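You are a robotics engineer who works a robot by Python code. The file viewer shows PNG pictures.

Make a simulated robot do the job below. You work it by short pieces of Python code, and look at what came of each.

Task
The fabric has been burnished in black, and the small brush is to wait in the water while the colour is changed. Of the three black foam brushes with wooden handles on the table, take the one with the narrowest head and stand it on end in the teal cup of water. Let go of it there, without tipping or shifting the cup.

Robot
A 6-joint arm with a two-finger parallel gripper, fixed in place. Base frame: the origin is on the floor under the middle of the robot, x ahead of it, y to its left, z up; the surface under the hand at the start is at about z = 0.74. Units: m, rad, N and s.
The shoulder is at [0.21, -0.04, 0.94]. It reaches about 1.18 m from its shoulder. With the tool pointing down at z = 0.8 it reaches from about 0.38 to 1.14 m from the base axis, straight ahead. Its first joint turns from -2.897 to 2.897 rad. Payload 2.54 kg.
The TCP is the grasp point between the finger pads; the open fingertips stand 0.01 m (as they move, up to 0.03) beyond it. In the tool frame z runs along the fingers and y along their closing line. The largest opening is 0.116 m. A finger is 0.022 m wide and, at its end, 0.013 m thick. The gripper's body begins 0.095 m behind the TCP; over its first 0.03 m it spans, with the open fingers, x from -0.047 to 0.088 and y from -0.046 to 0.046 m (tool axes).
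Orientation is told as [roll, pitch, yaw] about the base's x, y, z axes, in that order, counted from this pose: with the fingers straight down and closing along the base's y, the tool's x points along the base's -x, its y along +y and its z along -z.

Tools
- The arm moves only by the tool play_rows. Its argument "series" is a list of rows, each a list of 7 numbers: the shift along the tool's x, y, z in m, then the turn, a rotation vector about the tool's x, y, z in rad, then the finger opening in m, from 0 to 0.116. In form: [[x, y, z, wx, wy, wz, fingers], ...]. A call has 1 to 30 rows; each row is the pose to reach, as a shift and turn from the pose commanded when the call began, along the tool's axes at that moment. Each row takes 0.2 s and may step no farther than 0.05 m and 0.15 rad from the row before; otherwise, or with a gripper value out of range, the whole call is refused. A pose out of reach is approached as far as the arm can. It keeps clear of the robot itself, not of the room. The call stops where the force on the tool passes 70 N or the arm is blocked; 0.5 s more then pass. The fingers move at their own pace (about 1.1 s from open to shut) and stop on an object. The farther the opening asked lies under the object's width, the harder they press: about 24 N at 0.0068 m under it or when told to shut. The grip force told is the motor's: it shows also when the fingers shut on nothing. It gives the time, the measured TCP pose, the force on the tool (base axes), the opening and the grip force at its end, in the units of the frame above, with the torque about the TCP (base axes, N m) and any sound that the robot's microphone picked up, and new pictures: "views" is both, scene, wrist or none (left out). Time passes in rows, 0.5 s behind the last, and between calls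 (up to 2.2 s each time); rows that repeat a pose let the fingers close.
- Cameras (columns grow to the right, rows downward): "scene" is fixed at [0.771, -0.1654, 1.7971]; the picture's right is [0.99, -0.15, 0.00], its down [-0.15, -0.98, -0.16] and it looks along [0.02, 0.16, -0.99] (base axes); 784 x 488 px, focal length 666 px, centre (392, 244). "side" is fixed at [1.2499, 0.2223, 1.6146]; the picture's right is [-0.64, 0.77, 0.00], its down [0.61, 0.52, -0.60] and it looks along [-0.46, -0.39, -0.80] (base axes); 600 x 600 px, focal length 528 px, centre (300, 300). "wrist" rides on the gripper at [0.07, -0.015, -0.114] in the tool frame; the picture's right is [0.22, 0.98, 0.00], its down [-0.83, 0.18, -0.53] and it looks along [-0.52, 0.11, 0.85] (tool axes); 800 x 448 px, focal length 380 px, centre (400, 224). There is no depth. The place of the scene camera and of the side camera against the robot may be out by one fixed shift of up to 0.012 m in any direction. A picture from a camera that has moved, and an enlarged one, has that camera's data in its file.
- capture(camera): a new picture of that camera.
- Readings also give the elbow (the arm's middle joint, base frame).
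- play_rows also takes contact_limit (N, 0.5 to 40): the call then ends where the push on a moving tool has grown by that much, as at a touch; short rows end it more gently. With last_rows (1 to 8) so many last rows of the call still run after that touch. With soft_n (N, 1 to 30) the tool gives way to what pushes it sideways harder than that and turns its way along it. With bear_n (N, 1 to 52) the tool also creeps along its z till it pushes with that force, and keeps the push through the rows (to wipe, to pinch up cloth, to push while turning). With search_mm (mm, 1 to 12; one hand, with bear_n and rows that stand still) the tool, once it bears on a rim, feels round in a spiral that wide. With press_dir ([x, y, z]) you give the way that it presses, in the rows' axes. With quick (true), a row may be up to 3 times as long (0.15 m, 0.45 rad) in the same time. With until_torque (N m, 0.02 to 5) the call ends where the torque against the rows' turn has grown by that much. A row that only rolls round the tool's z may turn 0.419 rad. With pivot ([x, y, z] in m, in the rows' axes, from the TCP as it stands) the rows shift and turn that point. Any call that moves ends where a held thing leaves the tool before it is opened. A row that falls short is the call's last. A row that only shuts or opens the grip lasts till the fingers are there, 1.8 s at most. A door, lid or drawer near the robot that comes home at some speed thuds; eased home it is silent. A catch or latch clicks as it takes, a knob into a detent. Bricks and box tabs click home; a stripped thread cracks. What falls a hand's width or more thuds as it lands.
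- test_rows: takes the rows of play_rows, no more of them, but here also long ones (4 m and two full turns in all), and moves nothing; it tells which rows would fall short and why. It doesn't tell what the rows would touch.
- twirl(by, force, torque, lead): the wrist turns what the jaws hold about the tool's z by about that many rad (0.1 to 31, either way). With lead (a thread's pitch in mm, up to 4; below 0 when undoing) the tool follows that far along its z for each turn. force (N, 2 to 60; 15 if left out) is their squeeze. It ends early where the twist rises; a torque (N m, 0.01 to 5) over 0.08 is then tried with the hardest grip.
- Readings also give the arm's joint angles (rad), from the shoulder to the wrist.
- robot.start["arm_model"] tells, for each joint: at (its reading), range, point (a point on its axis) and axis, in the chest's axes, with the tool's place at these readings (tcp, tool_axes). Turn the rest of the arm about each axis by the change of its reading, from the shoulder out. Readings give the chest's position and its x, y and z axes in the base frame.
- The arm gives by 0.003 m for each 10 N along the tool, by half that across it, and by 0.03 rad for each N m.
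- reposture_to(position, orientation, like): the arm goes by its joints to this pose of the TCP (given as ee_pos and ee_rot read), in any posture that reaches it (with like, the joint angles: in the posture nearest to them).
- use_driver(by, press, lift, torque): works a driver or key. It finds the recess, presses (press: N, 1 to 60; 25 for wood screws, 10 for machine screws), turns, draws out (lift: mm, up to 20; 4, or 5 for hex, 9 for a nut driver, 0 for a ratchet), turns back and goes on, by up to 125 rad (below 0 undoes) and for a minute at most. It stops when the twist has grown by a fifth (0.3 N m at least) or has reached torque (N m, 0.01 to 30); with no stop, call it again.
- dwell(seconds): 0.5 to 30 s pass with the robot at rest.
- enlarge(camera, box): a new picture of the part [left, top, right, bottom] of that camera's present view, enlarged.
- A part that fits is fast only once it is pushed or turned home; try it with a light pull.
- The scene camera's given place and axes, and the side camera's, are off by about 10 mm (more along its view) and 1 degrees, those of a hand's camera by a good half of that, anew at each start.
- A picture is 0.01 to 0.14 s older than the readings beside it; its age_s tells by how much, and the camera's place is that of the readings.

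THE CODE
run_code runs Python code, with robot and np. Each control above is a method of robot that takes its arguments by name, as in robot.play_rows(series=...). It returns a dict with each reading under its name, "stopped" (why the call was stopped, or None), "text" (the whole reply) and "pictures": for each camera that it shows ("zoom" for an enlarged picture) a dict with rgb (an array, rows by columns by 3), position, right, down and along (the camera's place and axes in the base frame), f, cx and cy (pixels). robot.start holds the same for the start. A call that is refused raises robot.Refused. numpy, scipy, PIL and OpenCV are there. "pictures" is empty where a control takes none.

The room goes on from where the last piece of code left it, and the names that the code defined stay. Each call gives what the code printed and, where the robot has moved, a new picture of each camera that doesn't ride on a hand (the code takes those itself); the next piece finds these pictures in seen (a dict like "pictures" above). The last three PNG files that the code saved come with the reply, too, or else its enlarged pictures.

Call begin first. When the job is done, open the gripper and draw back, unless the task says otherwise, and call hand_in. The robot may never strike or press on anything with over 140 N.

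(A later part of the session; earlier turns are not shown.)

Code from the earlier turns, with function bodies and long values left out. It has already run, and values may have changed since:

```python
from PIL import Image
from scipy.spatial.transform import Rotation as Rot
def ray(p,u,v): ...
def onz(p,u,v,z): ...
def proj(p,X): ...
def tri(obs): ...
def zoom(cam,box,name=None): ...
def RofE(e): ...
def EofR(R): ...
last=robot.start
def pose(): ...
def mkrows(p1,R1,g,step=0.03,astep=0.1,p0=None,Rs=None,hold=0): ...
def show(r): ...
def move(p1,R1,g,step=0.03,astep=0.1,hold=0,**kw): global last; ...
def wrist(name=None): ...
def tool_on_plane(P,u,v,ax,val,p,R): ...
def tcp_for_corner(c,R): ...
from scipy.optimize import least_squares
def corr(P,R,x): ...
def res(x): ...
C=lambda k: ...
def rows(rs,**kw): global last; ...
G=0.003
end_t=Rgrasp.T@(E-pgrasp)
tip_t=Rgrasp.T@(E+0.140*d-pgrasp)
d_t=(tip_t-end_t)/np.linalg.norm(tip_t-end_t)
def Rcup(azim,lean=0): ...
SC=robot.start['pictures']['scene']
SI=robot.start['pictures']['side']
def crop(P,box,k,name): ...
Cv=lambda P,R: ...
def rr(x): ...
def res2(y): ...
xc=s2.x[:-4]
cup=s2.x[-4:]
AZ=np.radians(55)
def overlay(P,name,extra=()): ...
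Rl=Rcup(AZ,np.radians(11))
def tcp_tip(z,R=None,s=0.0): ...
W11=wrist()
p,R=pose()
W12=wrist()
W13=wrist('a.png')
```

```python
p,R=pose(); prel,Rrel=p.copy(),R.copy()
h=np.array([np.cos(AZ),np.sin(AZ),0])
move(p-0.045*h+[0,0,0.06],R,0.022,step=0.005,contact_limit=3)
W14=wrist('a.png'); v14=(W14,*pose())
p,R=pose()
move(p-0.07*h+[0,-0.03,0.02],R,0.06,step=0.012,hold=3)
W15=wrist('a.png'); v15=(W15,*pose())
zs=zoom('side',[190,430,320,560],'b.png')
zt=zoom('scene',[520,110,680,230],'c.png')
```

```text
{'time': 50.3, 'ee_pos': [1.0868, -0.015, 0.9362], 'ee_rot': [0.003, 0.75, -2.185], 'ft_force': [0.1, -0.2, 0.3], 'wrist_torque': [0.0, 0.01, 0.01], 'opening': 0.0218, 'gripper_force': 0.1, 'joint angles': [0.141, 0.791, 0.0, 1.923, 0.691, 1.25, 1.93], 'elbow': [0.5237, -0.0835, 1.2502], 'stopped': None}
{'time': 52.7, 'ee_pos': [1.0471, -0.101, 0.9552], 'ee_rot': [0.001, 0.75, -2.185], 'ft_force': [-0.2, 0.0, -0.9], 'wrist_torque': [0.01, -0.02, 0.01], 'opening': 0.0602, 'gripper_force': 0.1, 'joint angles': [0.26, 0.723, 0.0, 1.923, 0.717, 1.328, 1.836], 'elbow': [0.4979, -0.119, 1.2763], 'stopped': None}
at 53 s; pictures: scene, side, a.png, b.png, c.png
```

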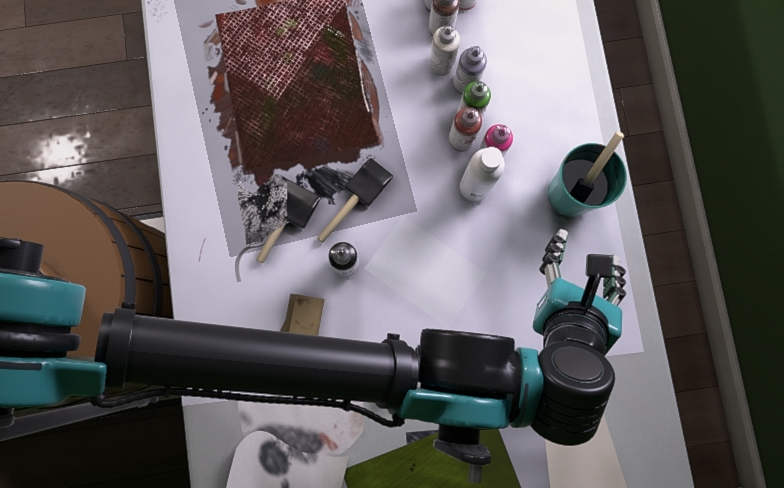

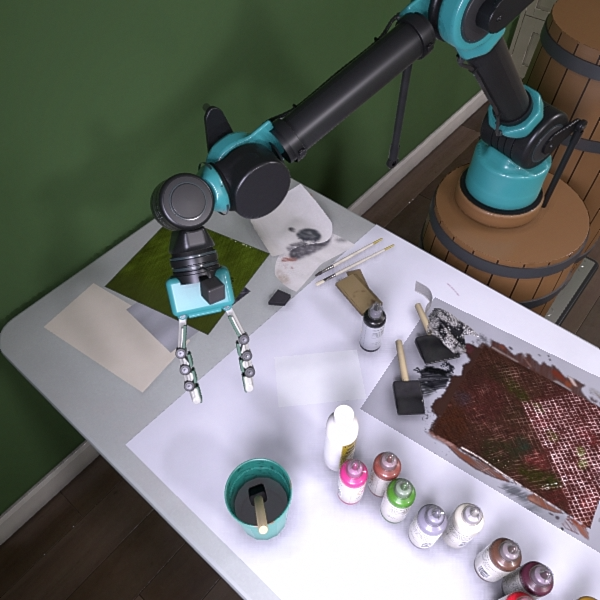

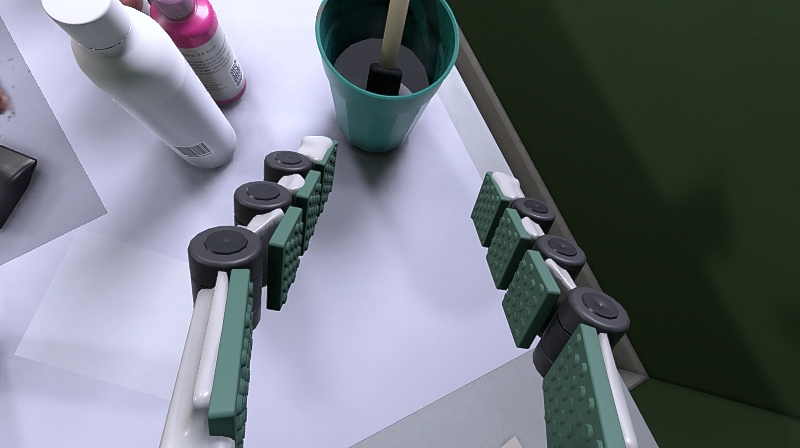

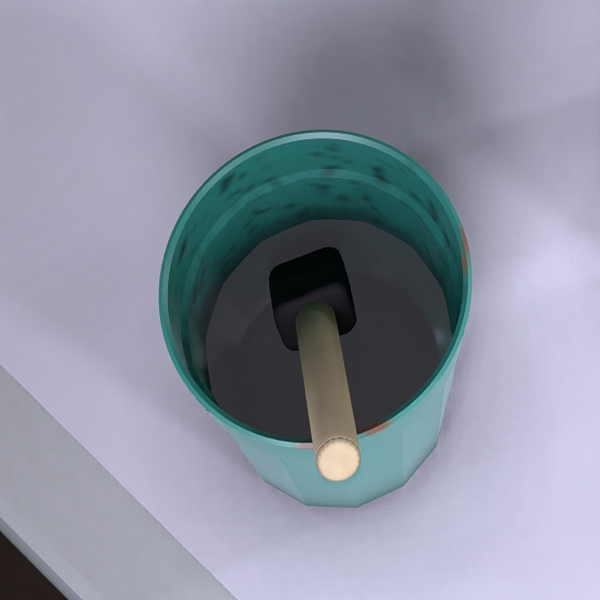

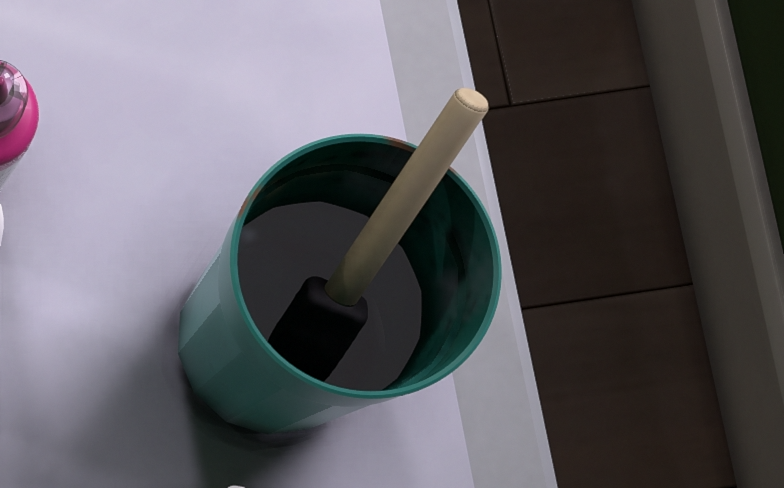

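```python
cupc=np.array([1.1118,0.0225,0.863])
def align(P,uv,X):
    Q=dict(P); o,dd=ray(P,*uv); e=(np.eye(3)-np.outer(dd,dd))@(X-o); Q['position']=o+e; return Q
A=align(zs,(316,289),cupc); B=align(zt,(365,266),cupc)
W13c=corr(W13,Rrel,xc); W15c=corr(W15,v15[2],xc)
e1=tri([(A,338,459),(B,471,100),(W13c,449,42)]); j1=tri([(A,316,318),(B,342,290),(W13c,395,238)])
print(e1,j1); dd=e1[0]-j1[0]; print(np.linalg.norm(dd),np.degrees(np.arccos(dd[2]/np.linalg.norm(dd))),'tip',e1[0]-0.14*dd/np.linalg.norm(dd))
last=robot.dwell(seconds=20); show(last)
zs2=zoom('side',[190,430,320,560],'b.png')
zt2=zoom('scene',[520,110,680,230],'c.png')
zw=zoom('wrist',[300,0,480,160],'a.png')
```

```text
(array([1.1475, 0.0675, 0.8928]), [np.float64(0.000971296440031002), np.float64(0.0022746659674084636), np.float64(0.0022011889810796344)]) (array([1.1119, 0.0208, 0.8316]), [np.float64(0.0008472043502565462), np.float64(0.001259335023343635), np.float64(0.0017137821257037938)])
0.08486920302066014 43.78682806813233 tip [ 1.0887 -0.0096  0.7918]
{'time': 72.7, 'ee_pos': [1.0472, -0.1008, 0.9552], 'ee_rot': [0.001, 0.75, -2.185], 'ft_force': [0.4, 0.2, -0.4], 'wrist_torque': [0.04, 0.02, 0.03], 'opening': 0.0602, 'gripper_force': 0.1, 'joint angles': [0.26, 0.723, 0.0, 1.923, 0.717, 1.328, 1.836], 'elbow': [0.4979, -0.119, 1.2763], 'stopped': None}
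at 73 s; pictures: scene, side, b.png, c.png, a.png
```

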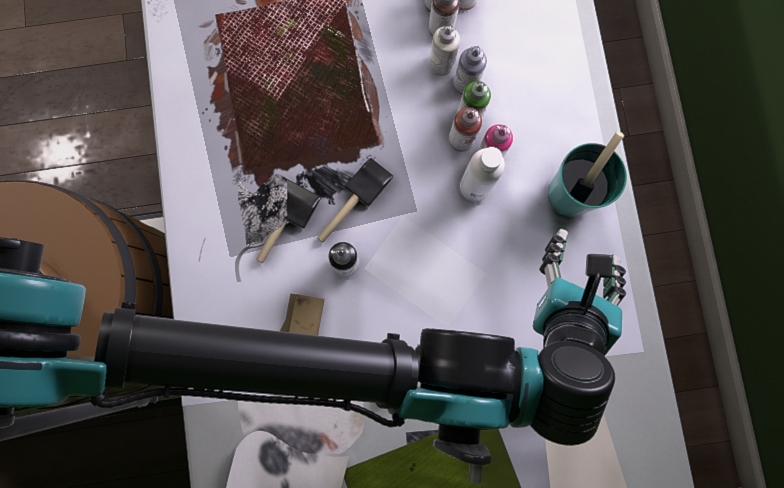

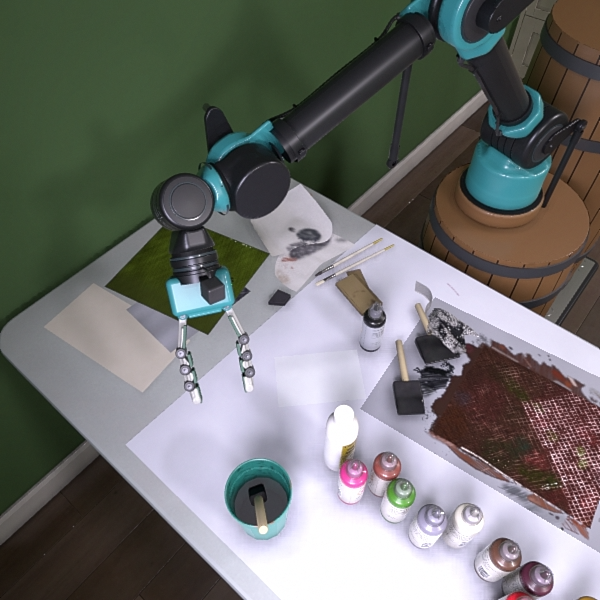

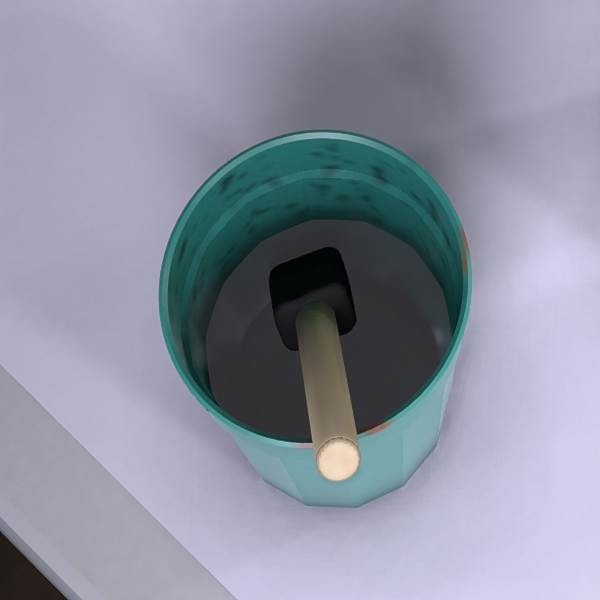

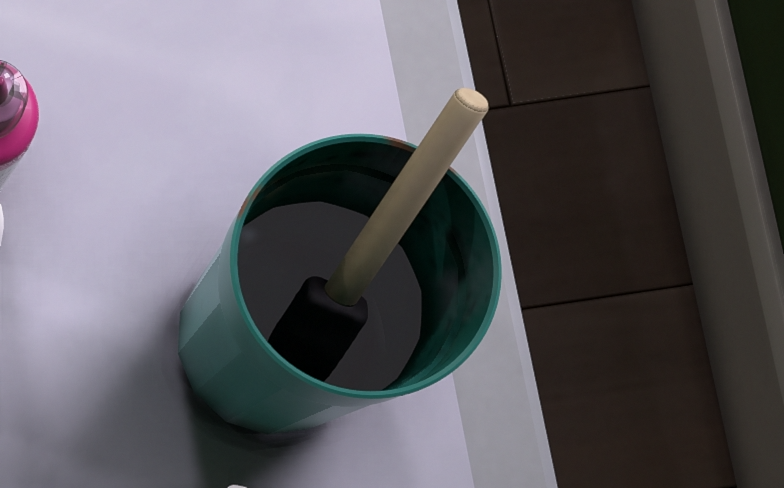

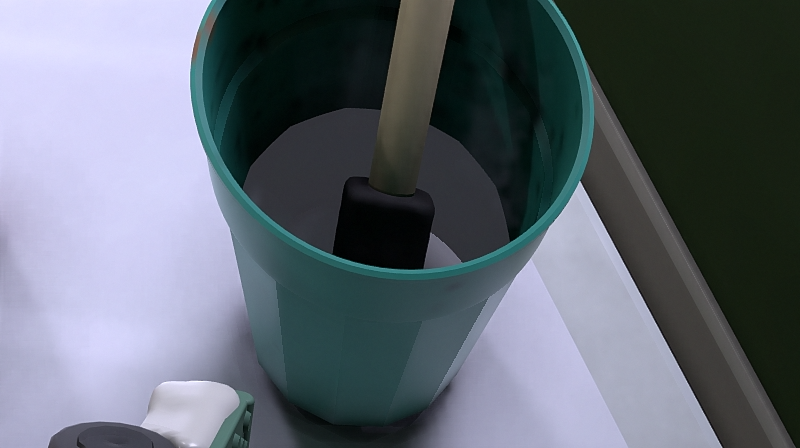

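```python
# where the handle met the water while held on the bottom
a0=prel+Rrel@tip_t; a1=prel+Rrel@end_t
for t in np.linspace(0.3,0.7,9):
    X=a0+(a1-a0)*t; print(X,proj(A,X))
zwc=corr(zw,v15[2],xc)
for z in (0.79,0.80,0.81,0.82):
    print(z,[round(float(np.linalg.norm(onz(P,*uv,z)[:2]-cupc[:2])),4) for P,uv in [(A,(325,219)),(A,(206,350)),(A,(452,335)),(B,(318,202)),(B,(421,300)),(zwc,(350,108)),(zwc,(497,192))]])
    print('   head edge',onz(A,269,268,z),onz(A,337,247,z))
def gam(P,name,g=0.45): Image.fromarray((255*(P['rgb']/255.)**g).astype(np.uint8)).save(name)
gam(zoom('side',[225,460,295,530]),'a.png'); gam(zoom('scene',[550,150,630,215]),'b.png')
```

```text
[1.1168 0.0278 0.7848] [332.3518 384.6861]
[1.1176 0.0289 0.7917] [332.0445 383.0001]
[1.1184 0.0299 0.7986] [331.7324 381.2873]
[1.1191 0.031  0.8055] [331.4152 379.5468]
[1.1199 0.0321 0.8123] [331.0929 377.7781]
[1.1206 0.0332 0.8192] [330.7653 375.9805]
[1.1214 0.0343 0.8261] [330.4323 374.1532]
[1.1222 0.0354 0.8329] [330.0938 372.2955]
[1.1229 0.0365 0.8398] [329.7495 370.4067]
0.79 [0.0453, 0.0409, 0.0405, 0.0457, 0.044, 0.0488, 0.0449]
   head edge [ 1.1037 -0.0126  0.79  ] [1.0839 0.0001 0.79  ]
0.8 [0.042, 0.0396, 0.0403, 0.0425, 0.0404, 0.0416, 0.0399]
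   head edge [ 1.1054 -0.0099  0.8   ] [1.0859 0.0026 0.8   ]
0.81 [0.0387, 0.0386, 0.0403, 0.0394, 0.0369, 0.0346, 0.0355]
   head edge [ 1.1072 -0.0072  0.81  ] [1.0879 0.0052 0.81  ]
0.82 [0.0354, 0.0377, 0.0406, 0.0365, 0.0336, 0.0277, 0.032]
   head edge [ 1.1089 -0.0045  0.82  ] [1.0898 0.0078 0.82  ]
at 73 s; pictures: a.png, b.png
```

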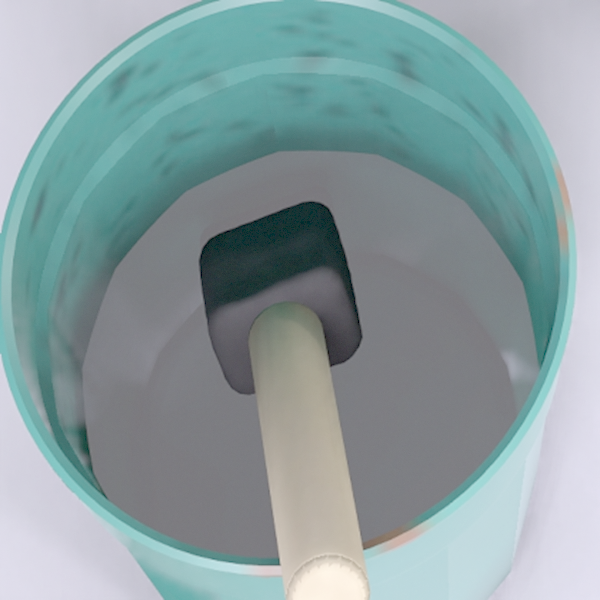

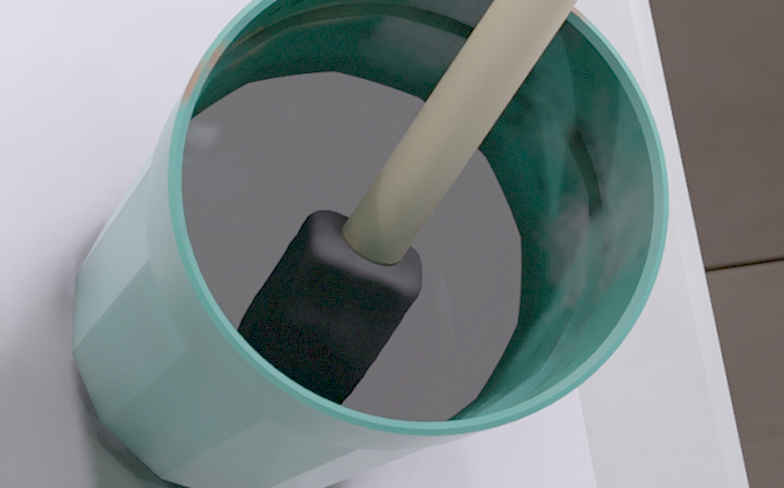

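```python
Eend=e1[0].copy(); ub=dd/np.linalg.norm(dd); AZ2=np.arctan2(ub[1],ub[0]); print(np.degrees(AZ2))
R2=RofE([0,np.radians(30),AZ2-np.pi])
gp_t=np.array([0,0,0.023])
p2=Eend-0.012*ub-R2@gp_t; pre=p2-0.035*R2[:,2]; print(p2,pre)
print(robot.test_rows(series=[mkrows(pre+[0,0,0.035],R2,0.04)[-1],mkrows(pre,R2,0.04)[-1],mkrows(p2,R2,0.04)[-1]])['text'])
move(pre+[0,0,0.035],R2,0.04,step=0.012,astep=0.04)
Wa=wrist(); va=(Wa,*pose()); za=zoom('wrist',[280,60,540,330])
move(pre,R2,0.04,step=0.006,hold=1,contact_limit=3)
Wb=wrist(); vb=(Wb,*pose()); overlay(corr(Wb,vb[2],xc),'a.png',[Eend,j1[0]])
zb=zoom('wrist',[280,60,540,330],'b.png')
Image.fromarray(za['rgb']).save('c.png')
```

```text
52.68375500991449
[1.1355 0.0517 0.9041] [1.1248 0.0378 0.9344]
every row is in reach
{'time': 76.0, 'ee_pos': [1.1243, 0.0395, 0.9677], 'ee_rot': [0.005, 0.519, -2.218], 'ft_force': [0.0, 0.5, 0.9], 'wrist_torque': [0.0, -0.02, 0.02], 'opening': 0.0399, 'gripper_force': 0.1, 'joint angles': [0.021, 0.892, 0.0, 1.665, 0.431, 1.271, 2.133], 'elbow': [0.5551, -0.0492, 1.2212], 'stopped': None}
{'time': 77.8, 'ee_pos': [1.1263, 0.0352, 0.9355], 'ee_rot': [-0.002, 0.529, -2.221], 'ft_force': [0.1, -0.6, 0.8], 'wrist_torque': [0.03, 0.01, 0.01], 'opening': 0.0399, 'gripper_force': 0.0, 'joint angles': [0.026, 0.908, 0.0, 1.737, 0.443, 1.271, 2.126], 'elbow': [0.561, -0.0472, 1.2161], 'stopped': None}
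at 78 s; pictures: scene, side, a.png, b.png, c.png
```

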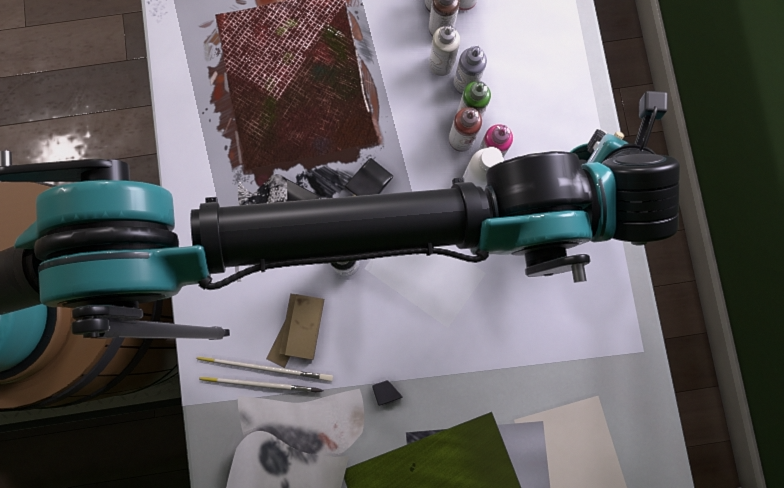

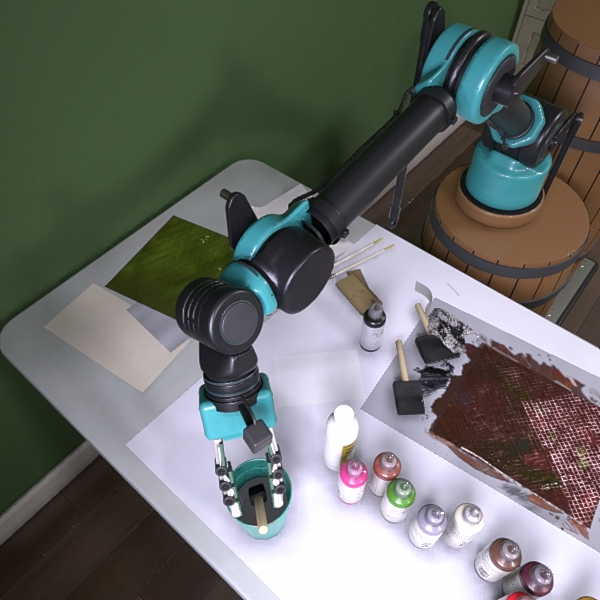

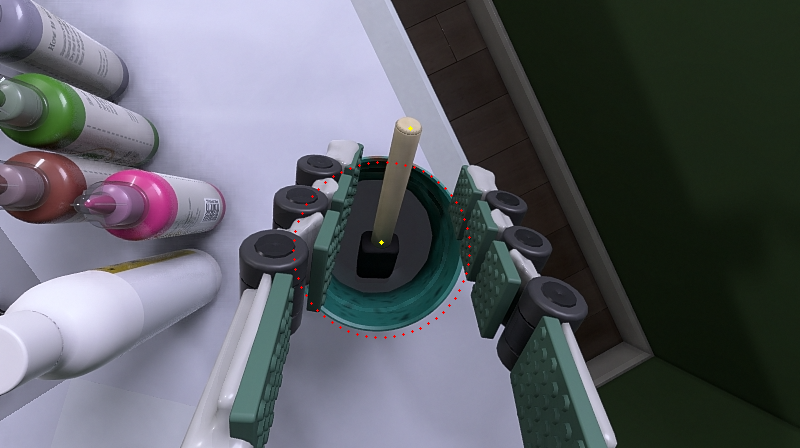

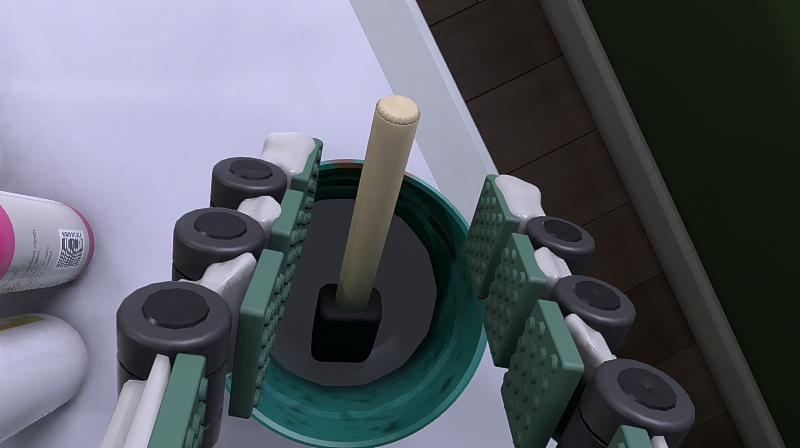

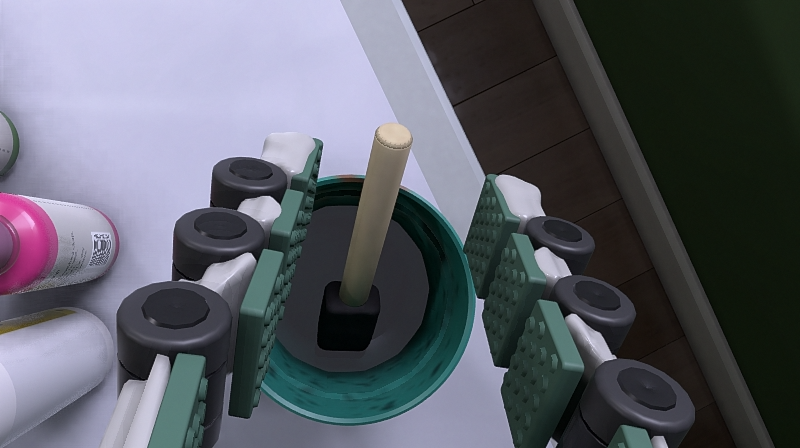

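```python
zac=corr(za,va[2],xc); zbc=corr(zb,vb[2],xc)
def fitrim(rim,x0):
    def rr(x):
        r=[]
        for Q,L in rim:
            for q in L:
                X=onz(Q,*q,x[2]); r.append((np.hypot(X[0]-x[0],X[1]-x[1])-x[3])*1000)
        return np.array(r)
    so=least_squares(rr,x0,x_scale=0.01); return so.x,so.fun
rimL=[(zac,[(345,175),(410,190),(445,216),(475,310),(460,365),(420,408),(360,425),(300,414),(262,388)]),
(zbc,[(345,159),(420,178),(462,215),(484,355),(450,412),(400,443),(290,438),(245,405)]),
(W13c,[(385,107),(330,123),(290,160),(271,220),(282,275),(385,351),(430,347),(519,230),(505,175),(470,133)]),
(zwc,[(191,75),(200,140),(240,205),(300,255),(400,279),(480,268),(550,225),(585,170),(594,110),(580,50)])]
cl,f=fitrim(rimL,[1.111,0.022,0.863,0.047]); print(cl,f.round(1))
e2=tri([(zac,393,136),(zbc,398,109),(W13c,449,42)]); j2=tri([(zac,354,294),(zbc,355,298),(W13c,395,236),(zwc,393,184)])
print(e2,j2); d2=e2[0]-j2[0]; print(np.linalg.norm(d2),np.degrees(np.arccos(d2[2]/np.linalg.norm(d2))))
# handle size as range check
for P,wpx in ((zac,38),(zbc,46)):
    print('dia',wpx/P['f']*((e2[0]-P['position'])@P['along']))
p,R=pose(); print('end in tool',R.T@(e2[0]-p),R.T@(j2[0]-p))
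```

```text
[1.1102 0.022  0.8632 0.0472] [-0.4 -0.9 -0.6 -1.   0.4  1.3  0.4  0.3  0.4  1.2  1.2  0.8  0.1  0.7
  0.2 -1.2 -1.8 -0.6  0.1  0.7  0.8  0.5  0.1 -0.3 -0.9 -1.  -0.9 -0.3
 -0.1 -0.3  0.3 -0.6 -0.4  0.1  0.5  0.6  0.6]
(array([1.1467, 0.0684, 0.8899]), [np.float64(0.0010970720935663345), np.float64(0.00118676474716936), np.float64(0.00011428991282608224)]) (array([1.1124, 0.0209, 0.8275]), [np.float64(0.0011544968856927991), np.float64(0.0014375208614352483), np.float64(0.0009255623933893312), np.float64(0.0006577368220156334)])
0.08561404108491545 43.18348865972798
dia 0.012601327261859616
dia 0.012930252301725871
end in tool [ 0.0105 -0.0037  0.059 ] [-0.0716 -0.0022  0.0833]
at 78 s; pictures: none, as the robot has not moved
```

```python
cup=cl.copy(); Eend=e2[0].copy(); ub=d2/np.linalg.norm(d2); AZ2=np.arctan2(ub[1],ub[0]); print(np.degrees(AZ2))
R2=RofE([0,np.radians(30),AZ2-np.pi])
gp_t=np.array([0,0,0.0225])
p2=Eend-0.011*ub-R2@gp_t; print(p2)
move(p2,R2,0.03,step=0.003,hold=2,contact_limit=2)
Wc=wrist(); vc=(Wc,*pose()); overlay(corr(Wc,vc[2],xc),'a.png',[Eend,j2[0]])
zc=zoom('wrist',[300,90,520,290],'b.png')
zs3=zoom('side',[205,450,315,560],'c.png')
p,R=pose(); print('end in tool',R.T@(e2[0]-p),R.T@(j2[0]-p))
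```

```text
54.15215203853719
[1.1357 0.0532 0.9013]
{'time': 81.1, 'ee_pos': [1.1349, 0.0531, 0.9034], 'ee_rot': [-0.001, 0.519, -2.205], 'ft_force': [0.6, 0.0, -0.1], 'wrist_torque': [-0.01, 0.01, 0.03], 'opening': 0.0298, 'gripper_force': 0.1, 'joint angles': [0.005, 0.96, 0.0, 1.772, 0.435, 1.274, 2.131], 'elbow': [0.5771, -0.0436, 1.1946], 'stopped': None}
end in tool [0.0101 0.0005 0.0213] [-0.0717  0.001   0.0465]
at 81 s; pictures: scene, side, a.png, b.png, c.png
```

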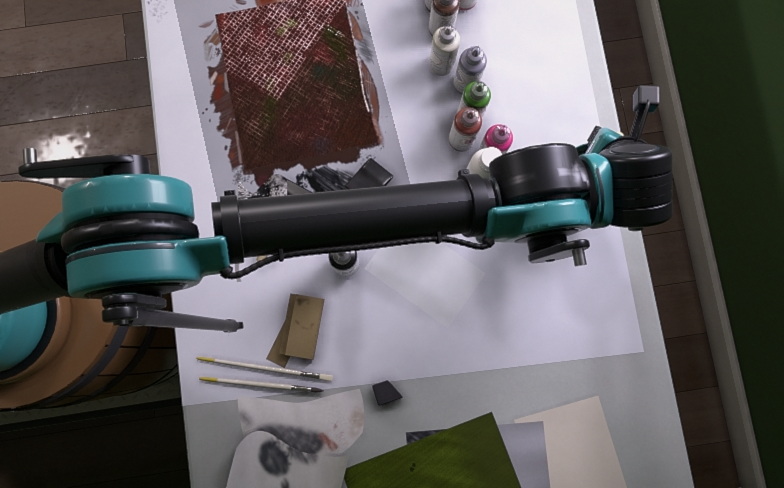

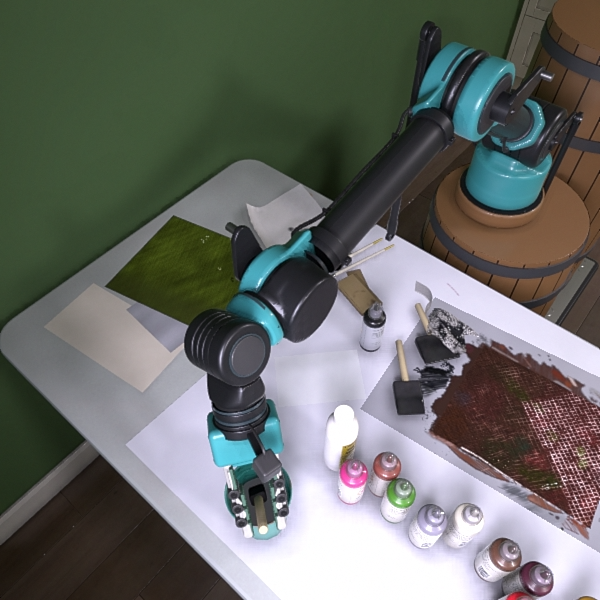

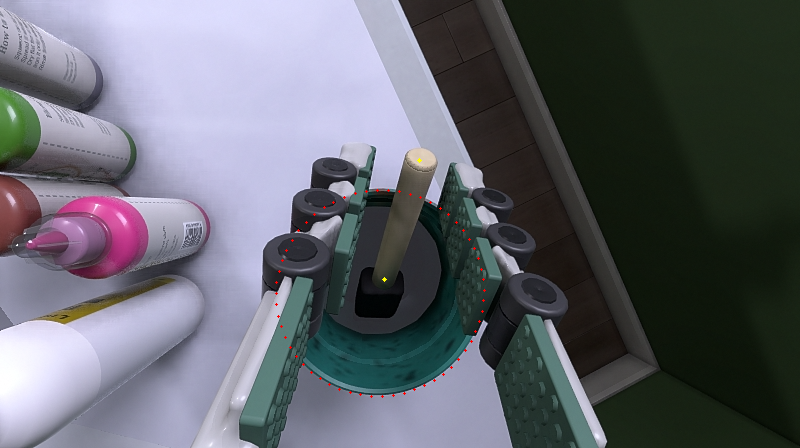

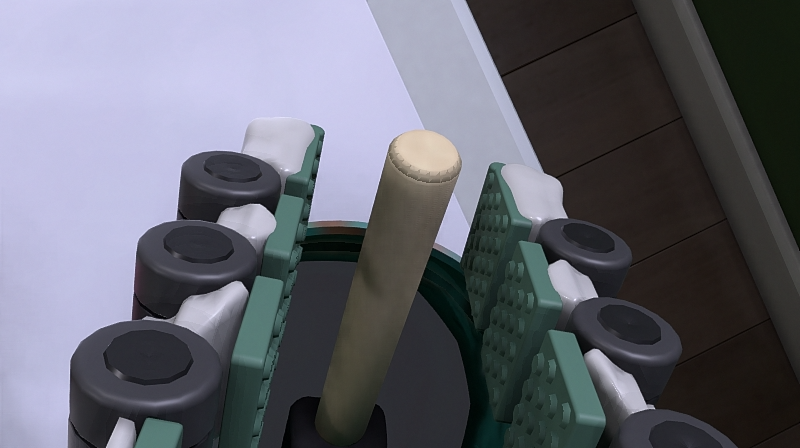

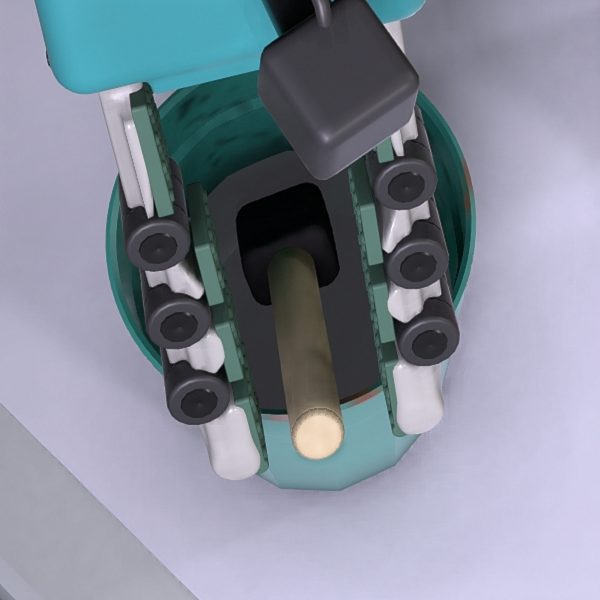

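```python
q=[0,0.0003,0.0025,0,0,0]
rows([q+[0.03],q+[0.03],q+[0.02],q+[0.015],q+[G],q+[G],q+[G]])
pg2,Rg2=pose()
Wd=wrist(); overlay(corr(Wd,Rg2,xc),'a.png',[Eend,j2[0]])
zs3=zoom('side',[205,450,315,560],'c.png')
print('end in tool',Rg2.T@(e2[0]-pg2),Rg2.T@(j2[0]-pg2))
```

```text
{'time': 83.5, 'ee_pos': [1.1348, 0.0554, 0.8999], 'ee_rot': [0.001, 0.522, -2.196], 'ft_force': [0.3, -0.3, 0.1], 'wrist_torque': [0.0, -0.02, 0.02], 'opening': 0.0125, 'gripper_force': 20.3, 'joint angles': [0.005, 0.963, 0.0, 1.773, 0.436, 1.274, 2.126], 'elbow': [0.5746, -0.0397, 1.1929], 'stopped': None}
end in tool [0.0102 0.0021 0.0174] [-0.0717  0.002   0.0423]
at 84 s; pictures: scene, side, a.png, c.png
```

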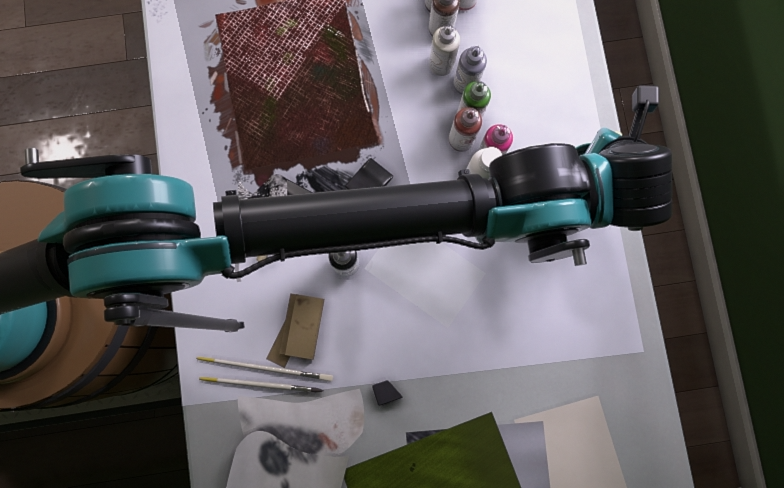

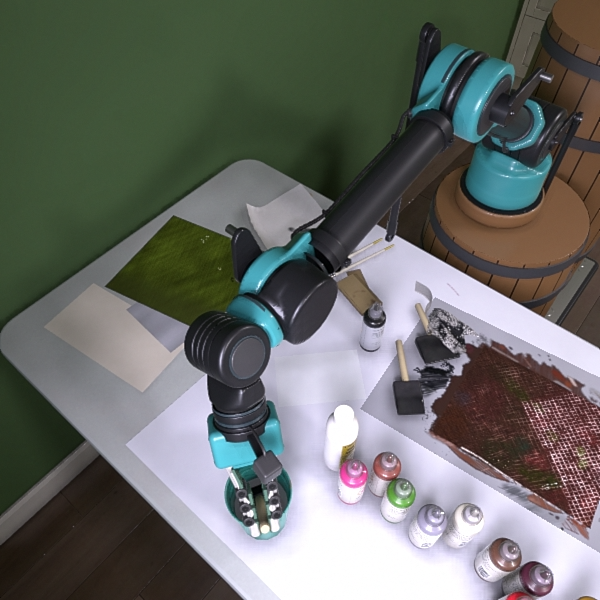

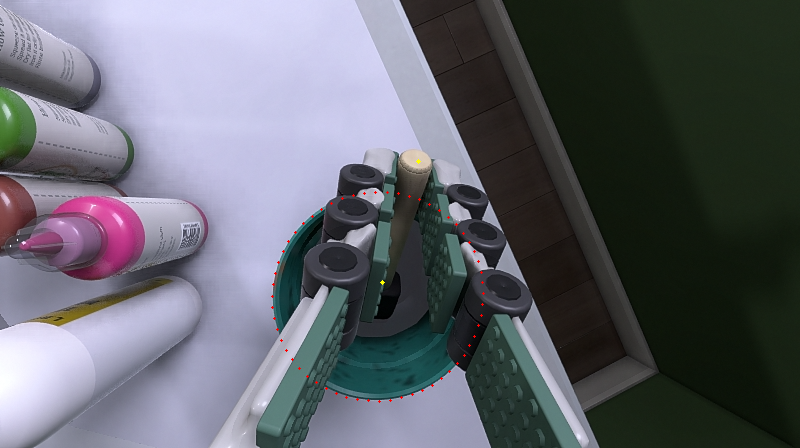

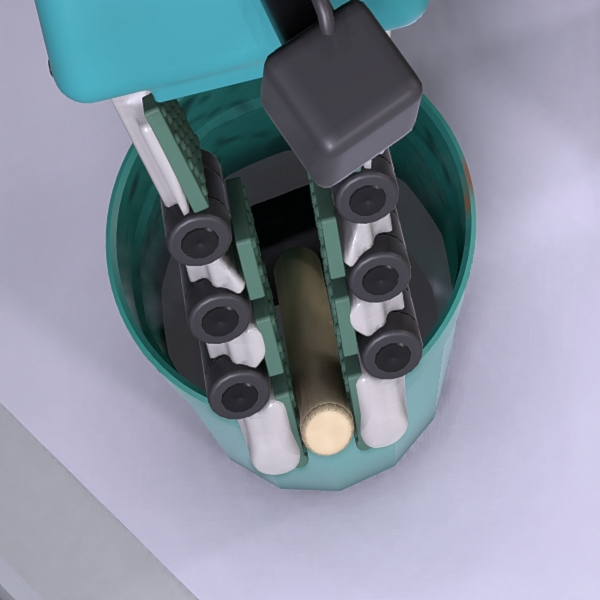

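```python
end_t=np.array([0.0102,0.0005,0.0174]); jn_t=np.array([-0.0717,0.001,0.0423]); d_t=(jn_t-end_t)/np.linalg.norm(jn_t-end_t); tip_t=end_t+0.14*d_t
def rwall(z): return np.interp(z,[0.745,0.803,0.84,0.863],[0.0355,0.0395,0.043,0.0442])
def clear(p,R,g=0.013):
    c=cup
    # head tip corners to the wall
    K=[p+R@(tip_t+np.array([0,s*0.0115,0])) for s in (-1,1)]
    head=[rwall(k[2])-np.hypot(k[0]-c[0],k[1]-c[1]) for k in K]
    t=np.linspace(0,2*np.pi,361); ring=np.c_[c[0]+0.0442*np.cos(t),c[1]+0.0442*np.sin(t),np.full_like(t,c[2])]
    a=p+R@end_t; u=R@d_t; rel=ring-a; s=np.clip(rel@u,0,0.09); dist=np.linalg.norm(rel-np.outer(s,u),axis=1)
    hand=dist.min()-0.0065
    ring2=np.r_[ring,np.c_[c[0]+c[3]*np.cos(t),c[1]+c[3]*np.sin(t),np.full_like(t,c[2])]]
    q=(ring2-p)@R; q[:,1]=np.abs(q[:,1])
    def box(lo,hi): return np.linalg.norm(np.maximum(0,np.maximum(np.array(lo)-q,q-np.array(hi))),axis=1).min()
    fin=min(box([-0.011,g/2,-0.0],[0.011,g/2+0.013,0.029]),box([-0.016,g/2,-0.095],[0.016,g/2+0.025,0.008]),box([-0.047,0,-0.15],[0.088,0.046,-0.095]))
    return np.array([*head,hand,fin])*1000
print('now',clear(pg2,Rg2))
def brushpose(tip,lam,al,nw=None):
    u=np.array([np.sin(al)*np.cos(lam),np.sin(al)*np.sin(lam),np.cos(al)])
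    nw=lam if nw is None else nw
    e=np.cross([np.cos(nw),np.sin(nw),0],u); e/=np.linalg.norm(e)
    if e@Rg2[:,1]<0: e=-e
    yt=np.array([0,1.,0]); yt-=d_t*(yt@d_t); yt/=np.linalg.norm(yt)
    R=np.c_[-u,e,np.cross(-u,e)]@np.c_[d_t,yt,np.cross(d_t,yt)].T
    return np.array(tip)-R@tip_t,R
from scipy.optimize import brentq
def chord(lam,phi,zt,gapw=1.0,gapr=1.5):
    nw=lam+phi
    r=np.sqrt((rwall(zt)-gapw/1000)**2-0.0115**2)
    tip=[cup[0]-r*np.cos(nw),cup[1]-r*np.sin(nw),zt]
    for al in np.radians(np.arange(20,50,0.1)):
        p,R=brushpose(tip,lam,al,nw)
        if clear(p,R)[2]<gapr and al>np.radians(22): break
    return p,R,al
for lam,phi,zt in [(54,0,.788),(54,0,.778),(75,-30,.781),(35,30,.781),(54,30,.781),(54,-30,.781),(75,-38,.781),(35,38,.781)]:
    p,R,al=chord(np.radians(lam),np.radians(phi),zt)
    wc=p-0.245*R[:,2]
    print(lam,phi,zt,'tilt',round(np.degrees(al),1),clear(p,R,0.022).round(1),p,np.degrees(EofR(R)).round(0),'wrist r,z',round(np.hypot(wc[0]-.21,wc[1]+.04),3),round(wc[2],3),robot.test_rows(series=[mkrows(p,R,G)[-1]])['text'])
```

```text
now [ 0.3641 -0.6871  1.0184  6.106 ]
54 0 0.788 tilt 42.6 [1.  1.  1.4 7.1] [1.1342 0.0559 0.9009] [  -0.   30. -126.] wrist r,z 0.851 1.112 every row is in reach
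54 0 0.778 tilt 39.0 [1.  1.  1.4 2.1] [1.1304 0.0506 0.8955] [  -0.   34. -126.] wrist r,z 0.84 1.098 every row is in reach
75 -30 0.781 tilt 36.4 [1.  1.4 1.3 7.8] [1.0914 0.0656 0.8992] [  26.   39. -118.] wrist r,z 0.722 1.07 every row is in reach
35 30 0.781 tilt 36.4 [1.5 0.9 1.3 7.3] [1.1568 0.0197 0.8995] [ -27.   39. -133.] wrist r,z 0.942 1.07 would fall short: row 1 (row 1: the arm is stretched; short by 0.006 m and 0.052 rad; no clear posture reaches the last pose from here; it does with the tool turned by [0.122, -0.367, -0.367] rad about the base axes)
54 30 0.781 tilt 36.4 [1.5 0.9 1.3 7.3] [1.155  0.035  0.8995] [ -27.   39. -114.] wrist r,z 0.995 1.07 would fall short: row 1 (row 1: the arm is stretched; short by 0.014 m and 0.279 rad; no clear posture reaches the last pose from here)
54 -30 0.781 tilt 36.4 [1.  1.4 1.3 7.8] [1.1083 0.0695 0.8992] [  26.   39. -139.] wrist r,z 0.73 1.07 every row is in reach
75 -38 0.781 tilt 34.0 [ 1.   1.5  1.5 10.4] [1.0854 0.0664 0.901 ] [  31.   43. -121.] wrist r,z 0.696 1.056 every row is in reach
35 38 0.781 tilt 34.0 [ 1.6  0.9  1.5 10. ] [1.1595 0.0141 0.9014] [ -32.   42. -130.] wrist r,z 0.968 1.056 would fall short: row 1 (row 1: the arm is stretched; short by 0.016 m and 0.192 rad; no clear posture reaches the last pose from here; it does with the tool turned by [0.157, -0.314, -0.384] rad about the base axes)
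at 84 s; pictures: scene, side
```

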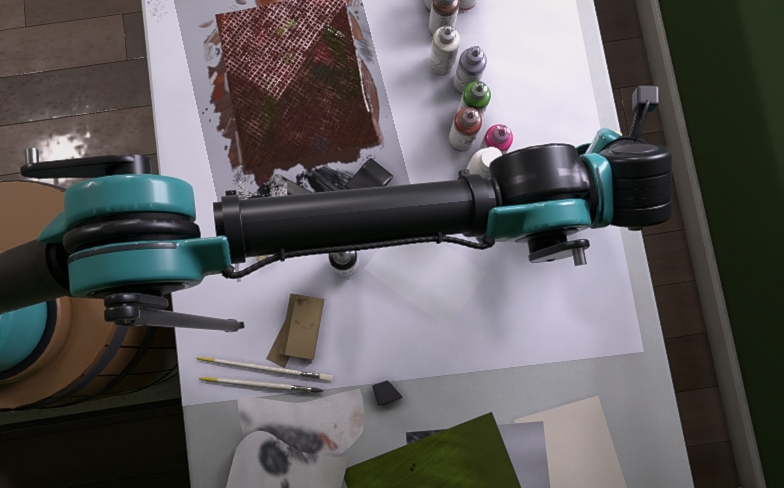

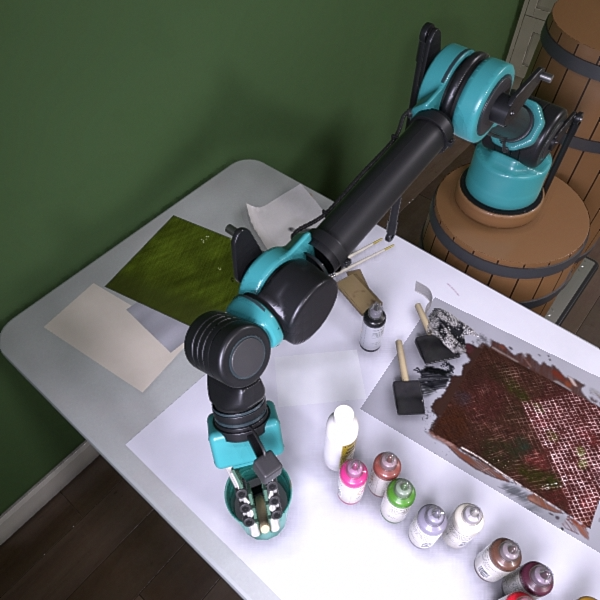

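```python
print('white bottle top',tri([(align(SC,proj(SC,cupc)*0+np.array([594,175]),cupc),491,157),(align(SI,(258,493),cupc),344,413)]))
def pathclear(pa,Ra,pb,Rb,n=12,g=0.013):
    rv=Rot.from_matrix(Ra.T@Rb).as_rotvec()
    return np.array([clear(pa+(pb-pa)*t,Ra@Rot.from_rotvec(rv*t).as_matrix(),g) for t in np.linspace(0,1,n)])
def tipat(s,lam,z): return [cup[0]+s*np.cos(lam),cup[1]+s*np.sin(lam),z]
l0=AZ2
P1=brushpose(tipat(-0.018,l0,0.790),l0,np.radians(27))
P2=brushpose(tipat(-0.012,l0,0.752),l0,np.radians(16))
pc,Rch,al=chord(np.radians(10),np.radians(33),0.781); print('tilt',np.degrees(al),pc,np.degrees(EofR(Rch)),clear(pc,Rch,0.022))
tipc=pc+Rch@tip_t
P3=brushpose([*(cup[:2]+(tipc[:2]-cup[:2])*0.75),0.781],np.radians(10),al-np.radians(7),np.radians(43))
seq=[(pg2,Rg2),P1,P2,P3,(pc,Rch)]
for a,b_ in zip(seq[:-1],seq[1:]):
    pcz=pathclear(*a,*b_); print(pcz.min(0).round(1),pcz[1].round(1),pcz[-1].round(1),b_[0],np.degrees(EofR(b_[1])).round(0),'wrist',b_[0]-0.245*b_[1][:,2])
print(robot.test_rows(series=[mkrows(*s_,G)[-1] for s_ in seq[1:]])['text'])
```

```text
white bottle top (array([0.9593, 0.0551, 0.917 ]), [np.float64(0.0013710132224597632), np.float64(0.0013710132224597946)])
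tilt 35.50000000000022 [ 1.1514 -0.0022  0.9002] [ -28.6847   40.1525 -156.6084] [1.5637 0.9192 1.4975 8.2909]
[ 0.4 -0.7  1.   6.1] [1.8 0.8 2.6 8. ] [17.3 17.2 15.7 28.2] [1.125  0.0433 0.9195] [  -0.   46. -126.] wrist [ 1.022  -0.1     1.0894]
[17.3 17.2 14.7 10.6] [17.4 17.4 15.3 25.6] [19.4 19.3 16.9 10.6] [1.1136 0.0275 0.8875] [  -1.   57. -126.] wrist [ 0.9935 -0.1394  1.0206]
[9.7 9.2 9.4 6.7] [18.2 18.4 17.6 10.6] [ 9.7  9.2  9.4 14.2] [1.1426 0.0017 0.9076] [ -25.   47. -156.] wrist [ 1.0374 -0.1586  1.06  ]
[1.6 0.9 1.5 8.1] [ 8.9  8.4  8.7 13.5] [1.6 0.9 1.5 8.1] [ 1.1514 -0.0022  0.9002] [ -29.   40. -157.] wrist [ 1.0709 -0.1651  1.0645]
every row is in reach
at 84 s; pictures: scene, side
```

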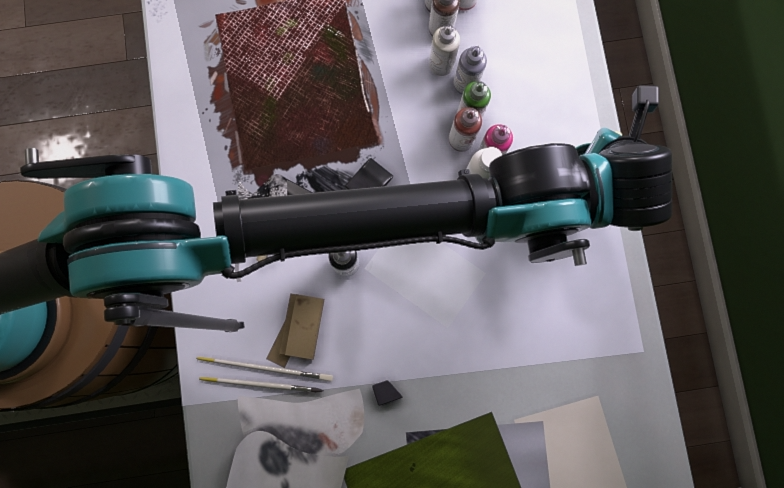

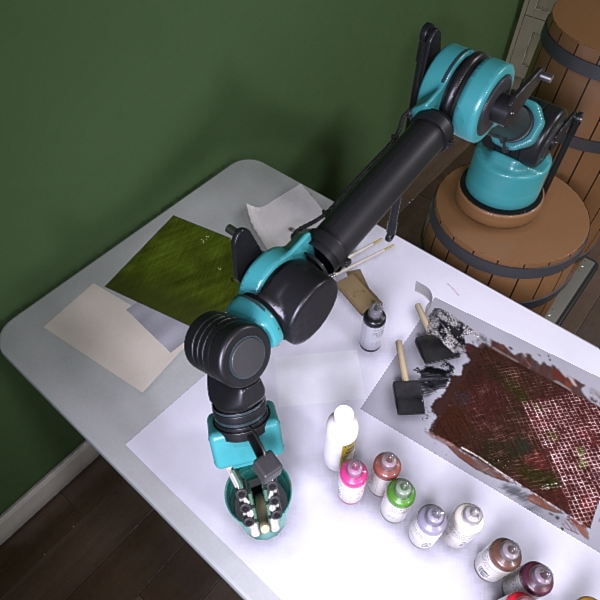

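```python
move(*P1,G,step=0.002,astep=0.015,contact_limit=3)
if last['stopped'] is None:
    move(*P2,G,step=0.002,astep=0.015,contact_limit=3)
p,R=pose(); print(clear(p,R),p+R@tip_t)
last=robot.dwell(seconds=30); show(last)
We=wrist(); overlay(corr(We,R,xc),'a.png',[p+R@end_t])
zs3=zoom('side',[190,430,320,560],'b.png')
zt3=zoom('scene',[520,110,680,230],'c.png')
```

```text
{'time': 87.7, 'ee_pos': [1.1273, 0.043, 0.9193], 'ee_rot': [-0.011, 0.801, -2.207], 'ft_force': [0.6, -1.2, -0.1], 'wrist_torque': [-0.01, -0.02, 0.0], 'opening': 0.0125, 'gripper_force': 20.9, 'joint angles': [0.073, 0.878, 0.0, 1.913, 0.723, 1.185, 1.983], 'elbow': [0.5507, -0.0663, 1.2225], 'stopped': None}
{'time': 92.0, 'ee_pos': [1.1135, 0.0272, 0.8872], 'ee_rot': [-0.003, 1.0, -2.208], 'ft_force': [0.0, 1.0, 0.5], 'wrist_torque': [0.02, 0.0, -0.02], 'opening': 0.0125, 'gripper_force': 20.2, 'joint angles': [0.126, 0.887, 0.0, 2.1, 0.939, 1.15, 1.862], 'elbow': [0.5502, -0.0843, 1.2203], 'stopped': None}
[19.909  19.0054 17.0665 10.7545] [1.1037 0.0121 0.7517]
{'time': 122.0, 'ee_pos': [1.1135, 0.0269, 0.8872], 'ee_rot': [-0.003, 1.0, -2.206], 'ft_force': [0.3, 0.9, 0.2], 'wrist_torque': [0.02, 0.01, 0.01], 'opening': 0.0125, 'gripper_force': 20.2, 'joint angles': [0.126, 0.887, 0.0, 2.1, 0.939, 1.15, 1.862], 'elbow': [0.5502, -0.0843, 1.2203], 'stopped': None}
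at 122 s; pictures: scene, side, a.png, b.png, c.png
```

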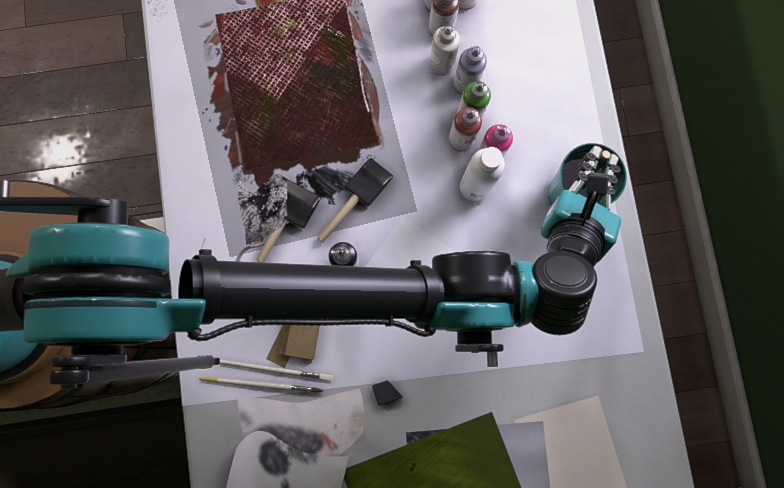

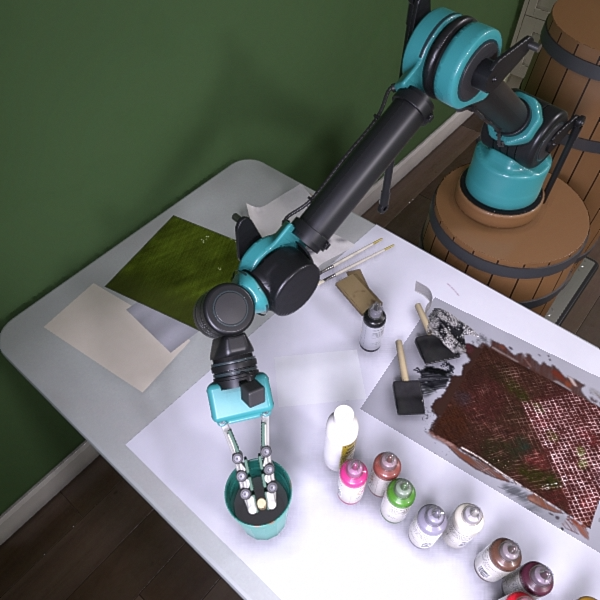

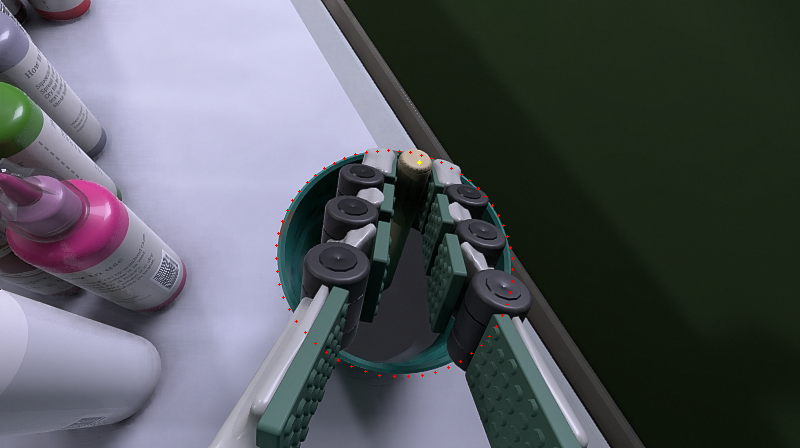

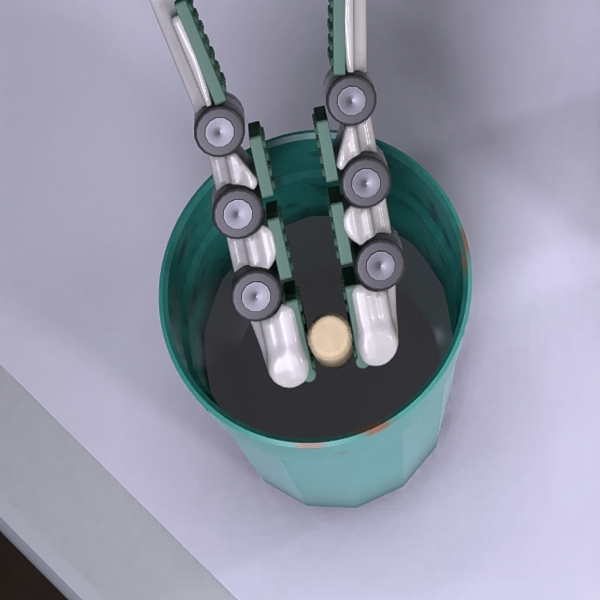

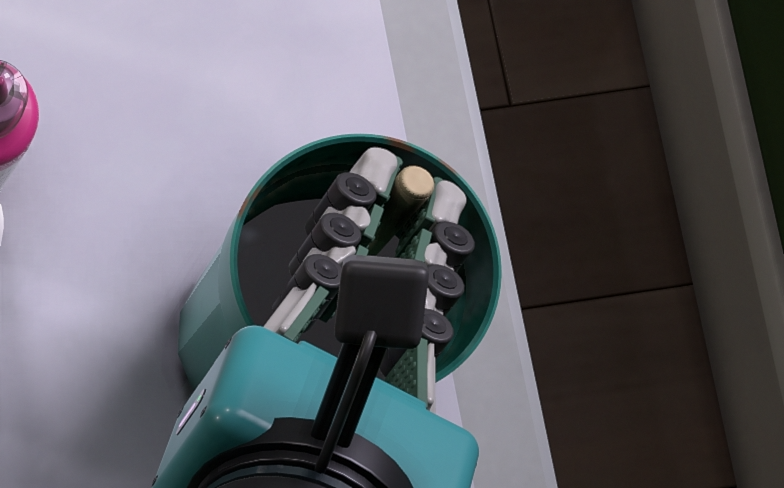

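```python
p,R=pose()
mid=(p+[0,0,0.015],R)
print(pathclear(*mid,*P3).min(0))
move(*mid,G,step=0.003,contact_limit=3)
move(*P3,G,step=0.003,astep=0.025,contact_limit=3)
p,R=pose(); print(clear(p,R),p+R@tip_t)
Wf=wrist(); overlay(corr(Wf,R,xc),'a.png',[p+R@end_t])
zs3=zoom('side',[190,430,320,560],'b.png')
zt3=zoom('scene',[520,110,680,230],'c.png')
```

```text
[ 9.6677  9.1601  9.3615 12.8781]
{'time': 123.5, 'ee_pos': [1.111, 0.0273, 0.9032], 'ee_rot': [-0.003, 1.0, -2.206], 'ft_force': [-0.4, -0.6, 0.1], 'wrist_torque': [-0.01, 0.02, -0.03], 'opening': 0.0125, 'gripper_force': 20.3, 'joint angles': [0.126, 0.867, 0.0, 2.073, 0.937, 1.15, 1.862], 'elbow': [0.5501, -0.0827, 1.2295], 'stopped': None}
{'time': 127.0, 'ee_pos': [1.1447, 0.0019, 0.9077], 'ee_rot': [-0.434, 0.811, -2.711], 'ft_force': [0.2, 0.1, 0.3], 'wrist_torque': [-0.01, 0.01, 0.04], 'opening': 0.0125, 'gripper_force': 20.5, 'joint angles': [0.141, 0.967, 0.0, 1.909, 0.848, 1.237, 2.229], 'elbow': [0.5739, -0.0911, 1.1927], 'stopped': None}
[11.0387  9.4845  7.7796 14.8059] [1.0927 0.0036 0.7813]
at 127 s; pictures: scene, side, a.png, b.png, c.png
```

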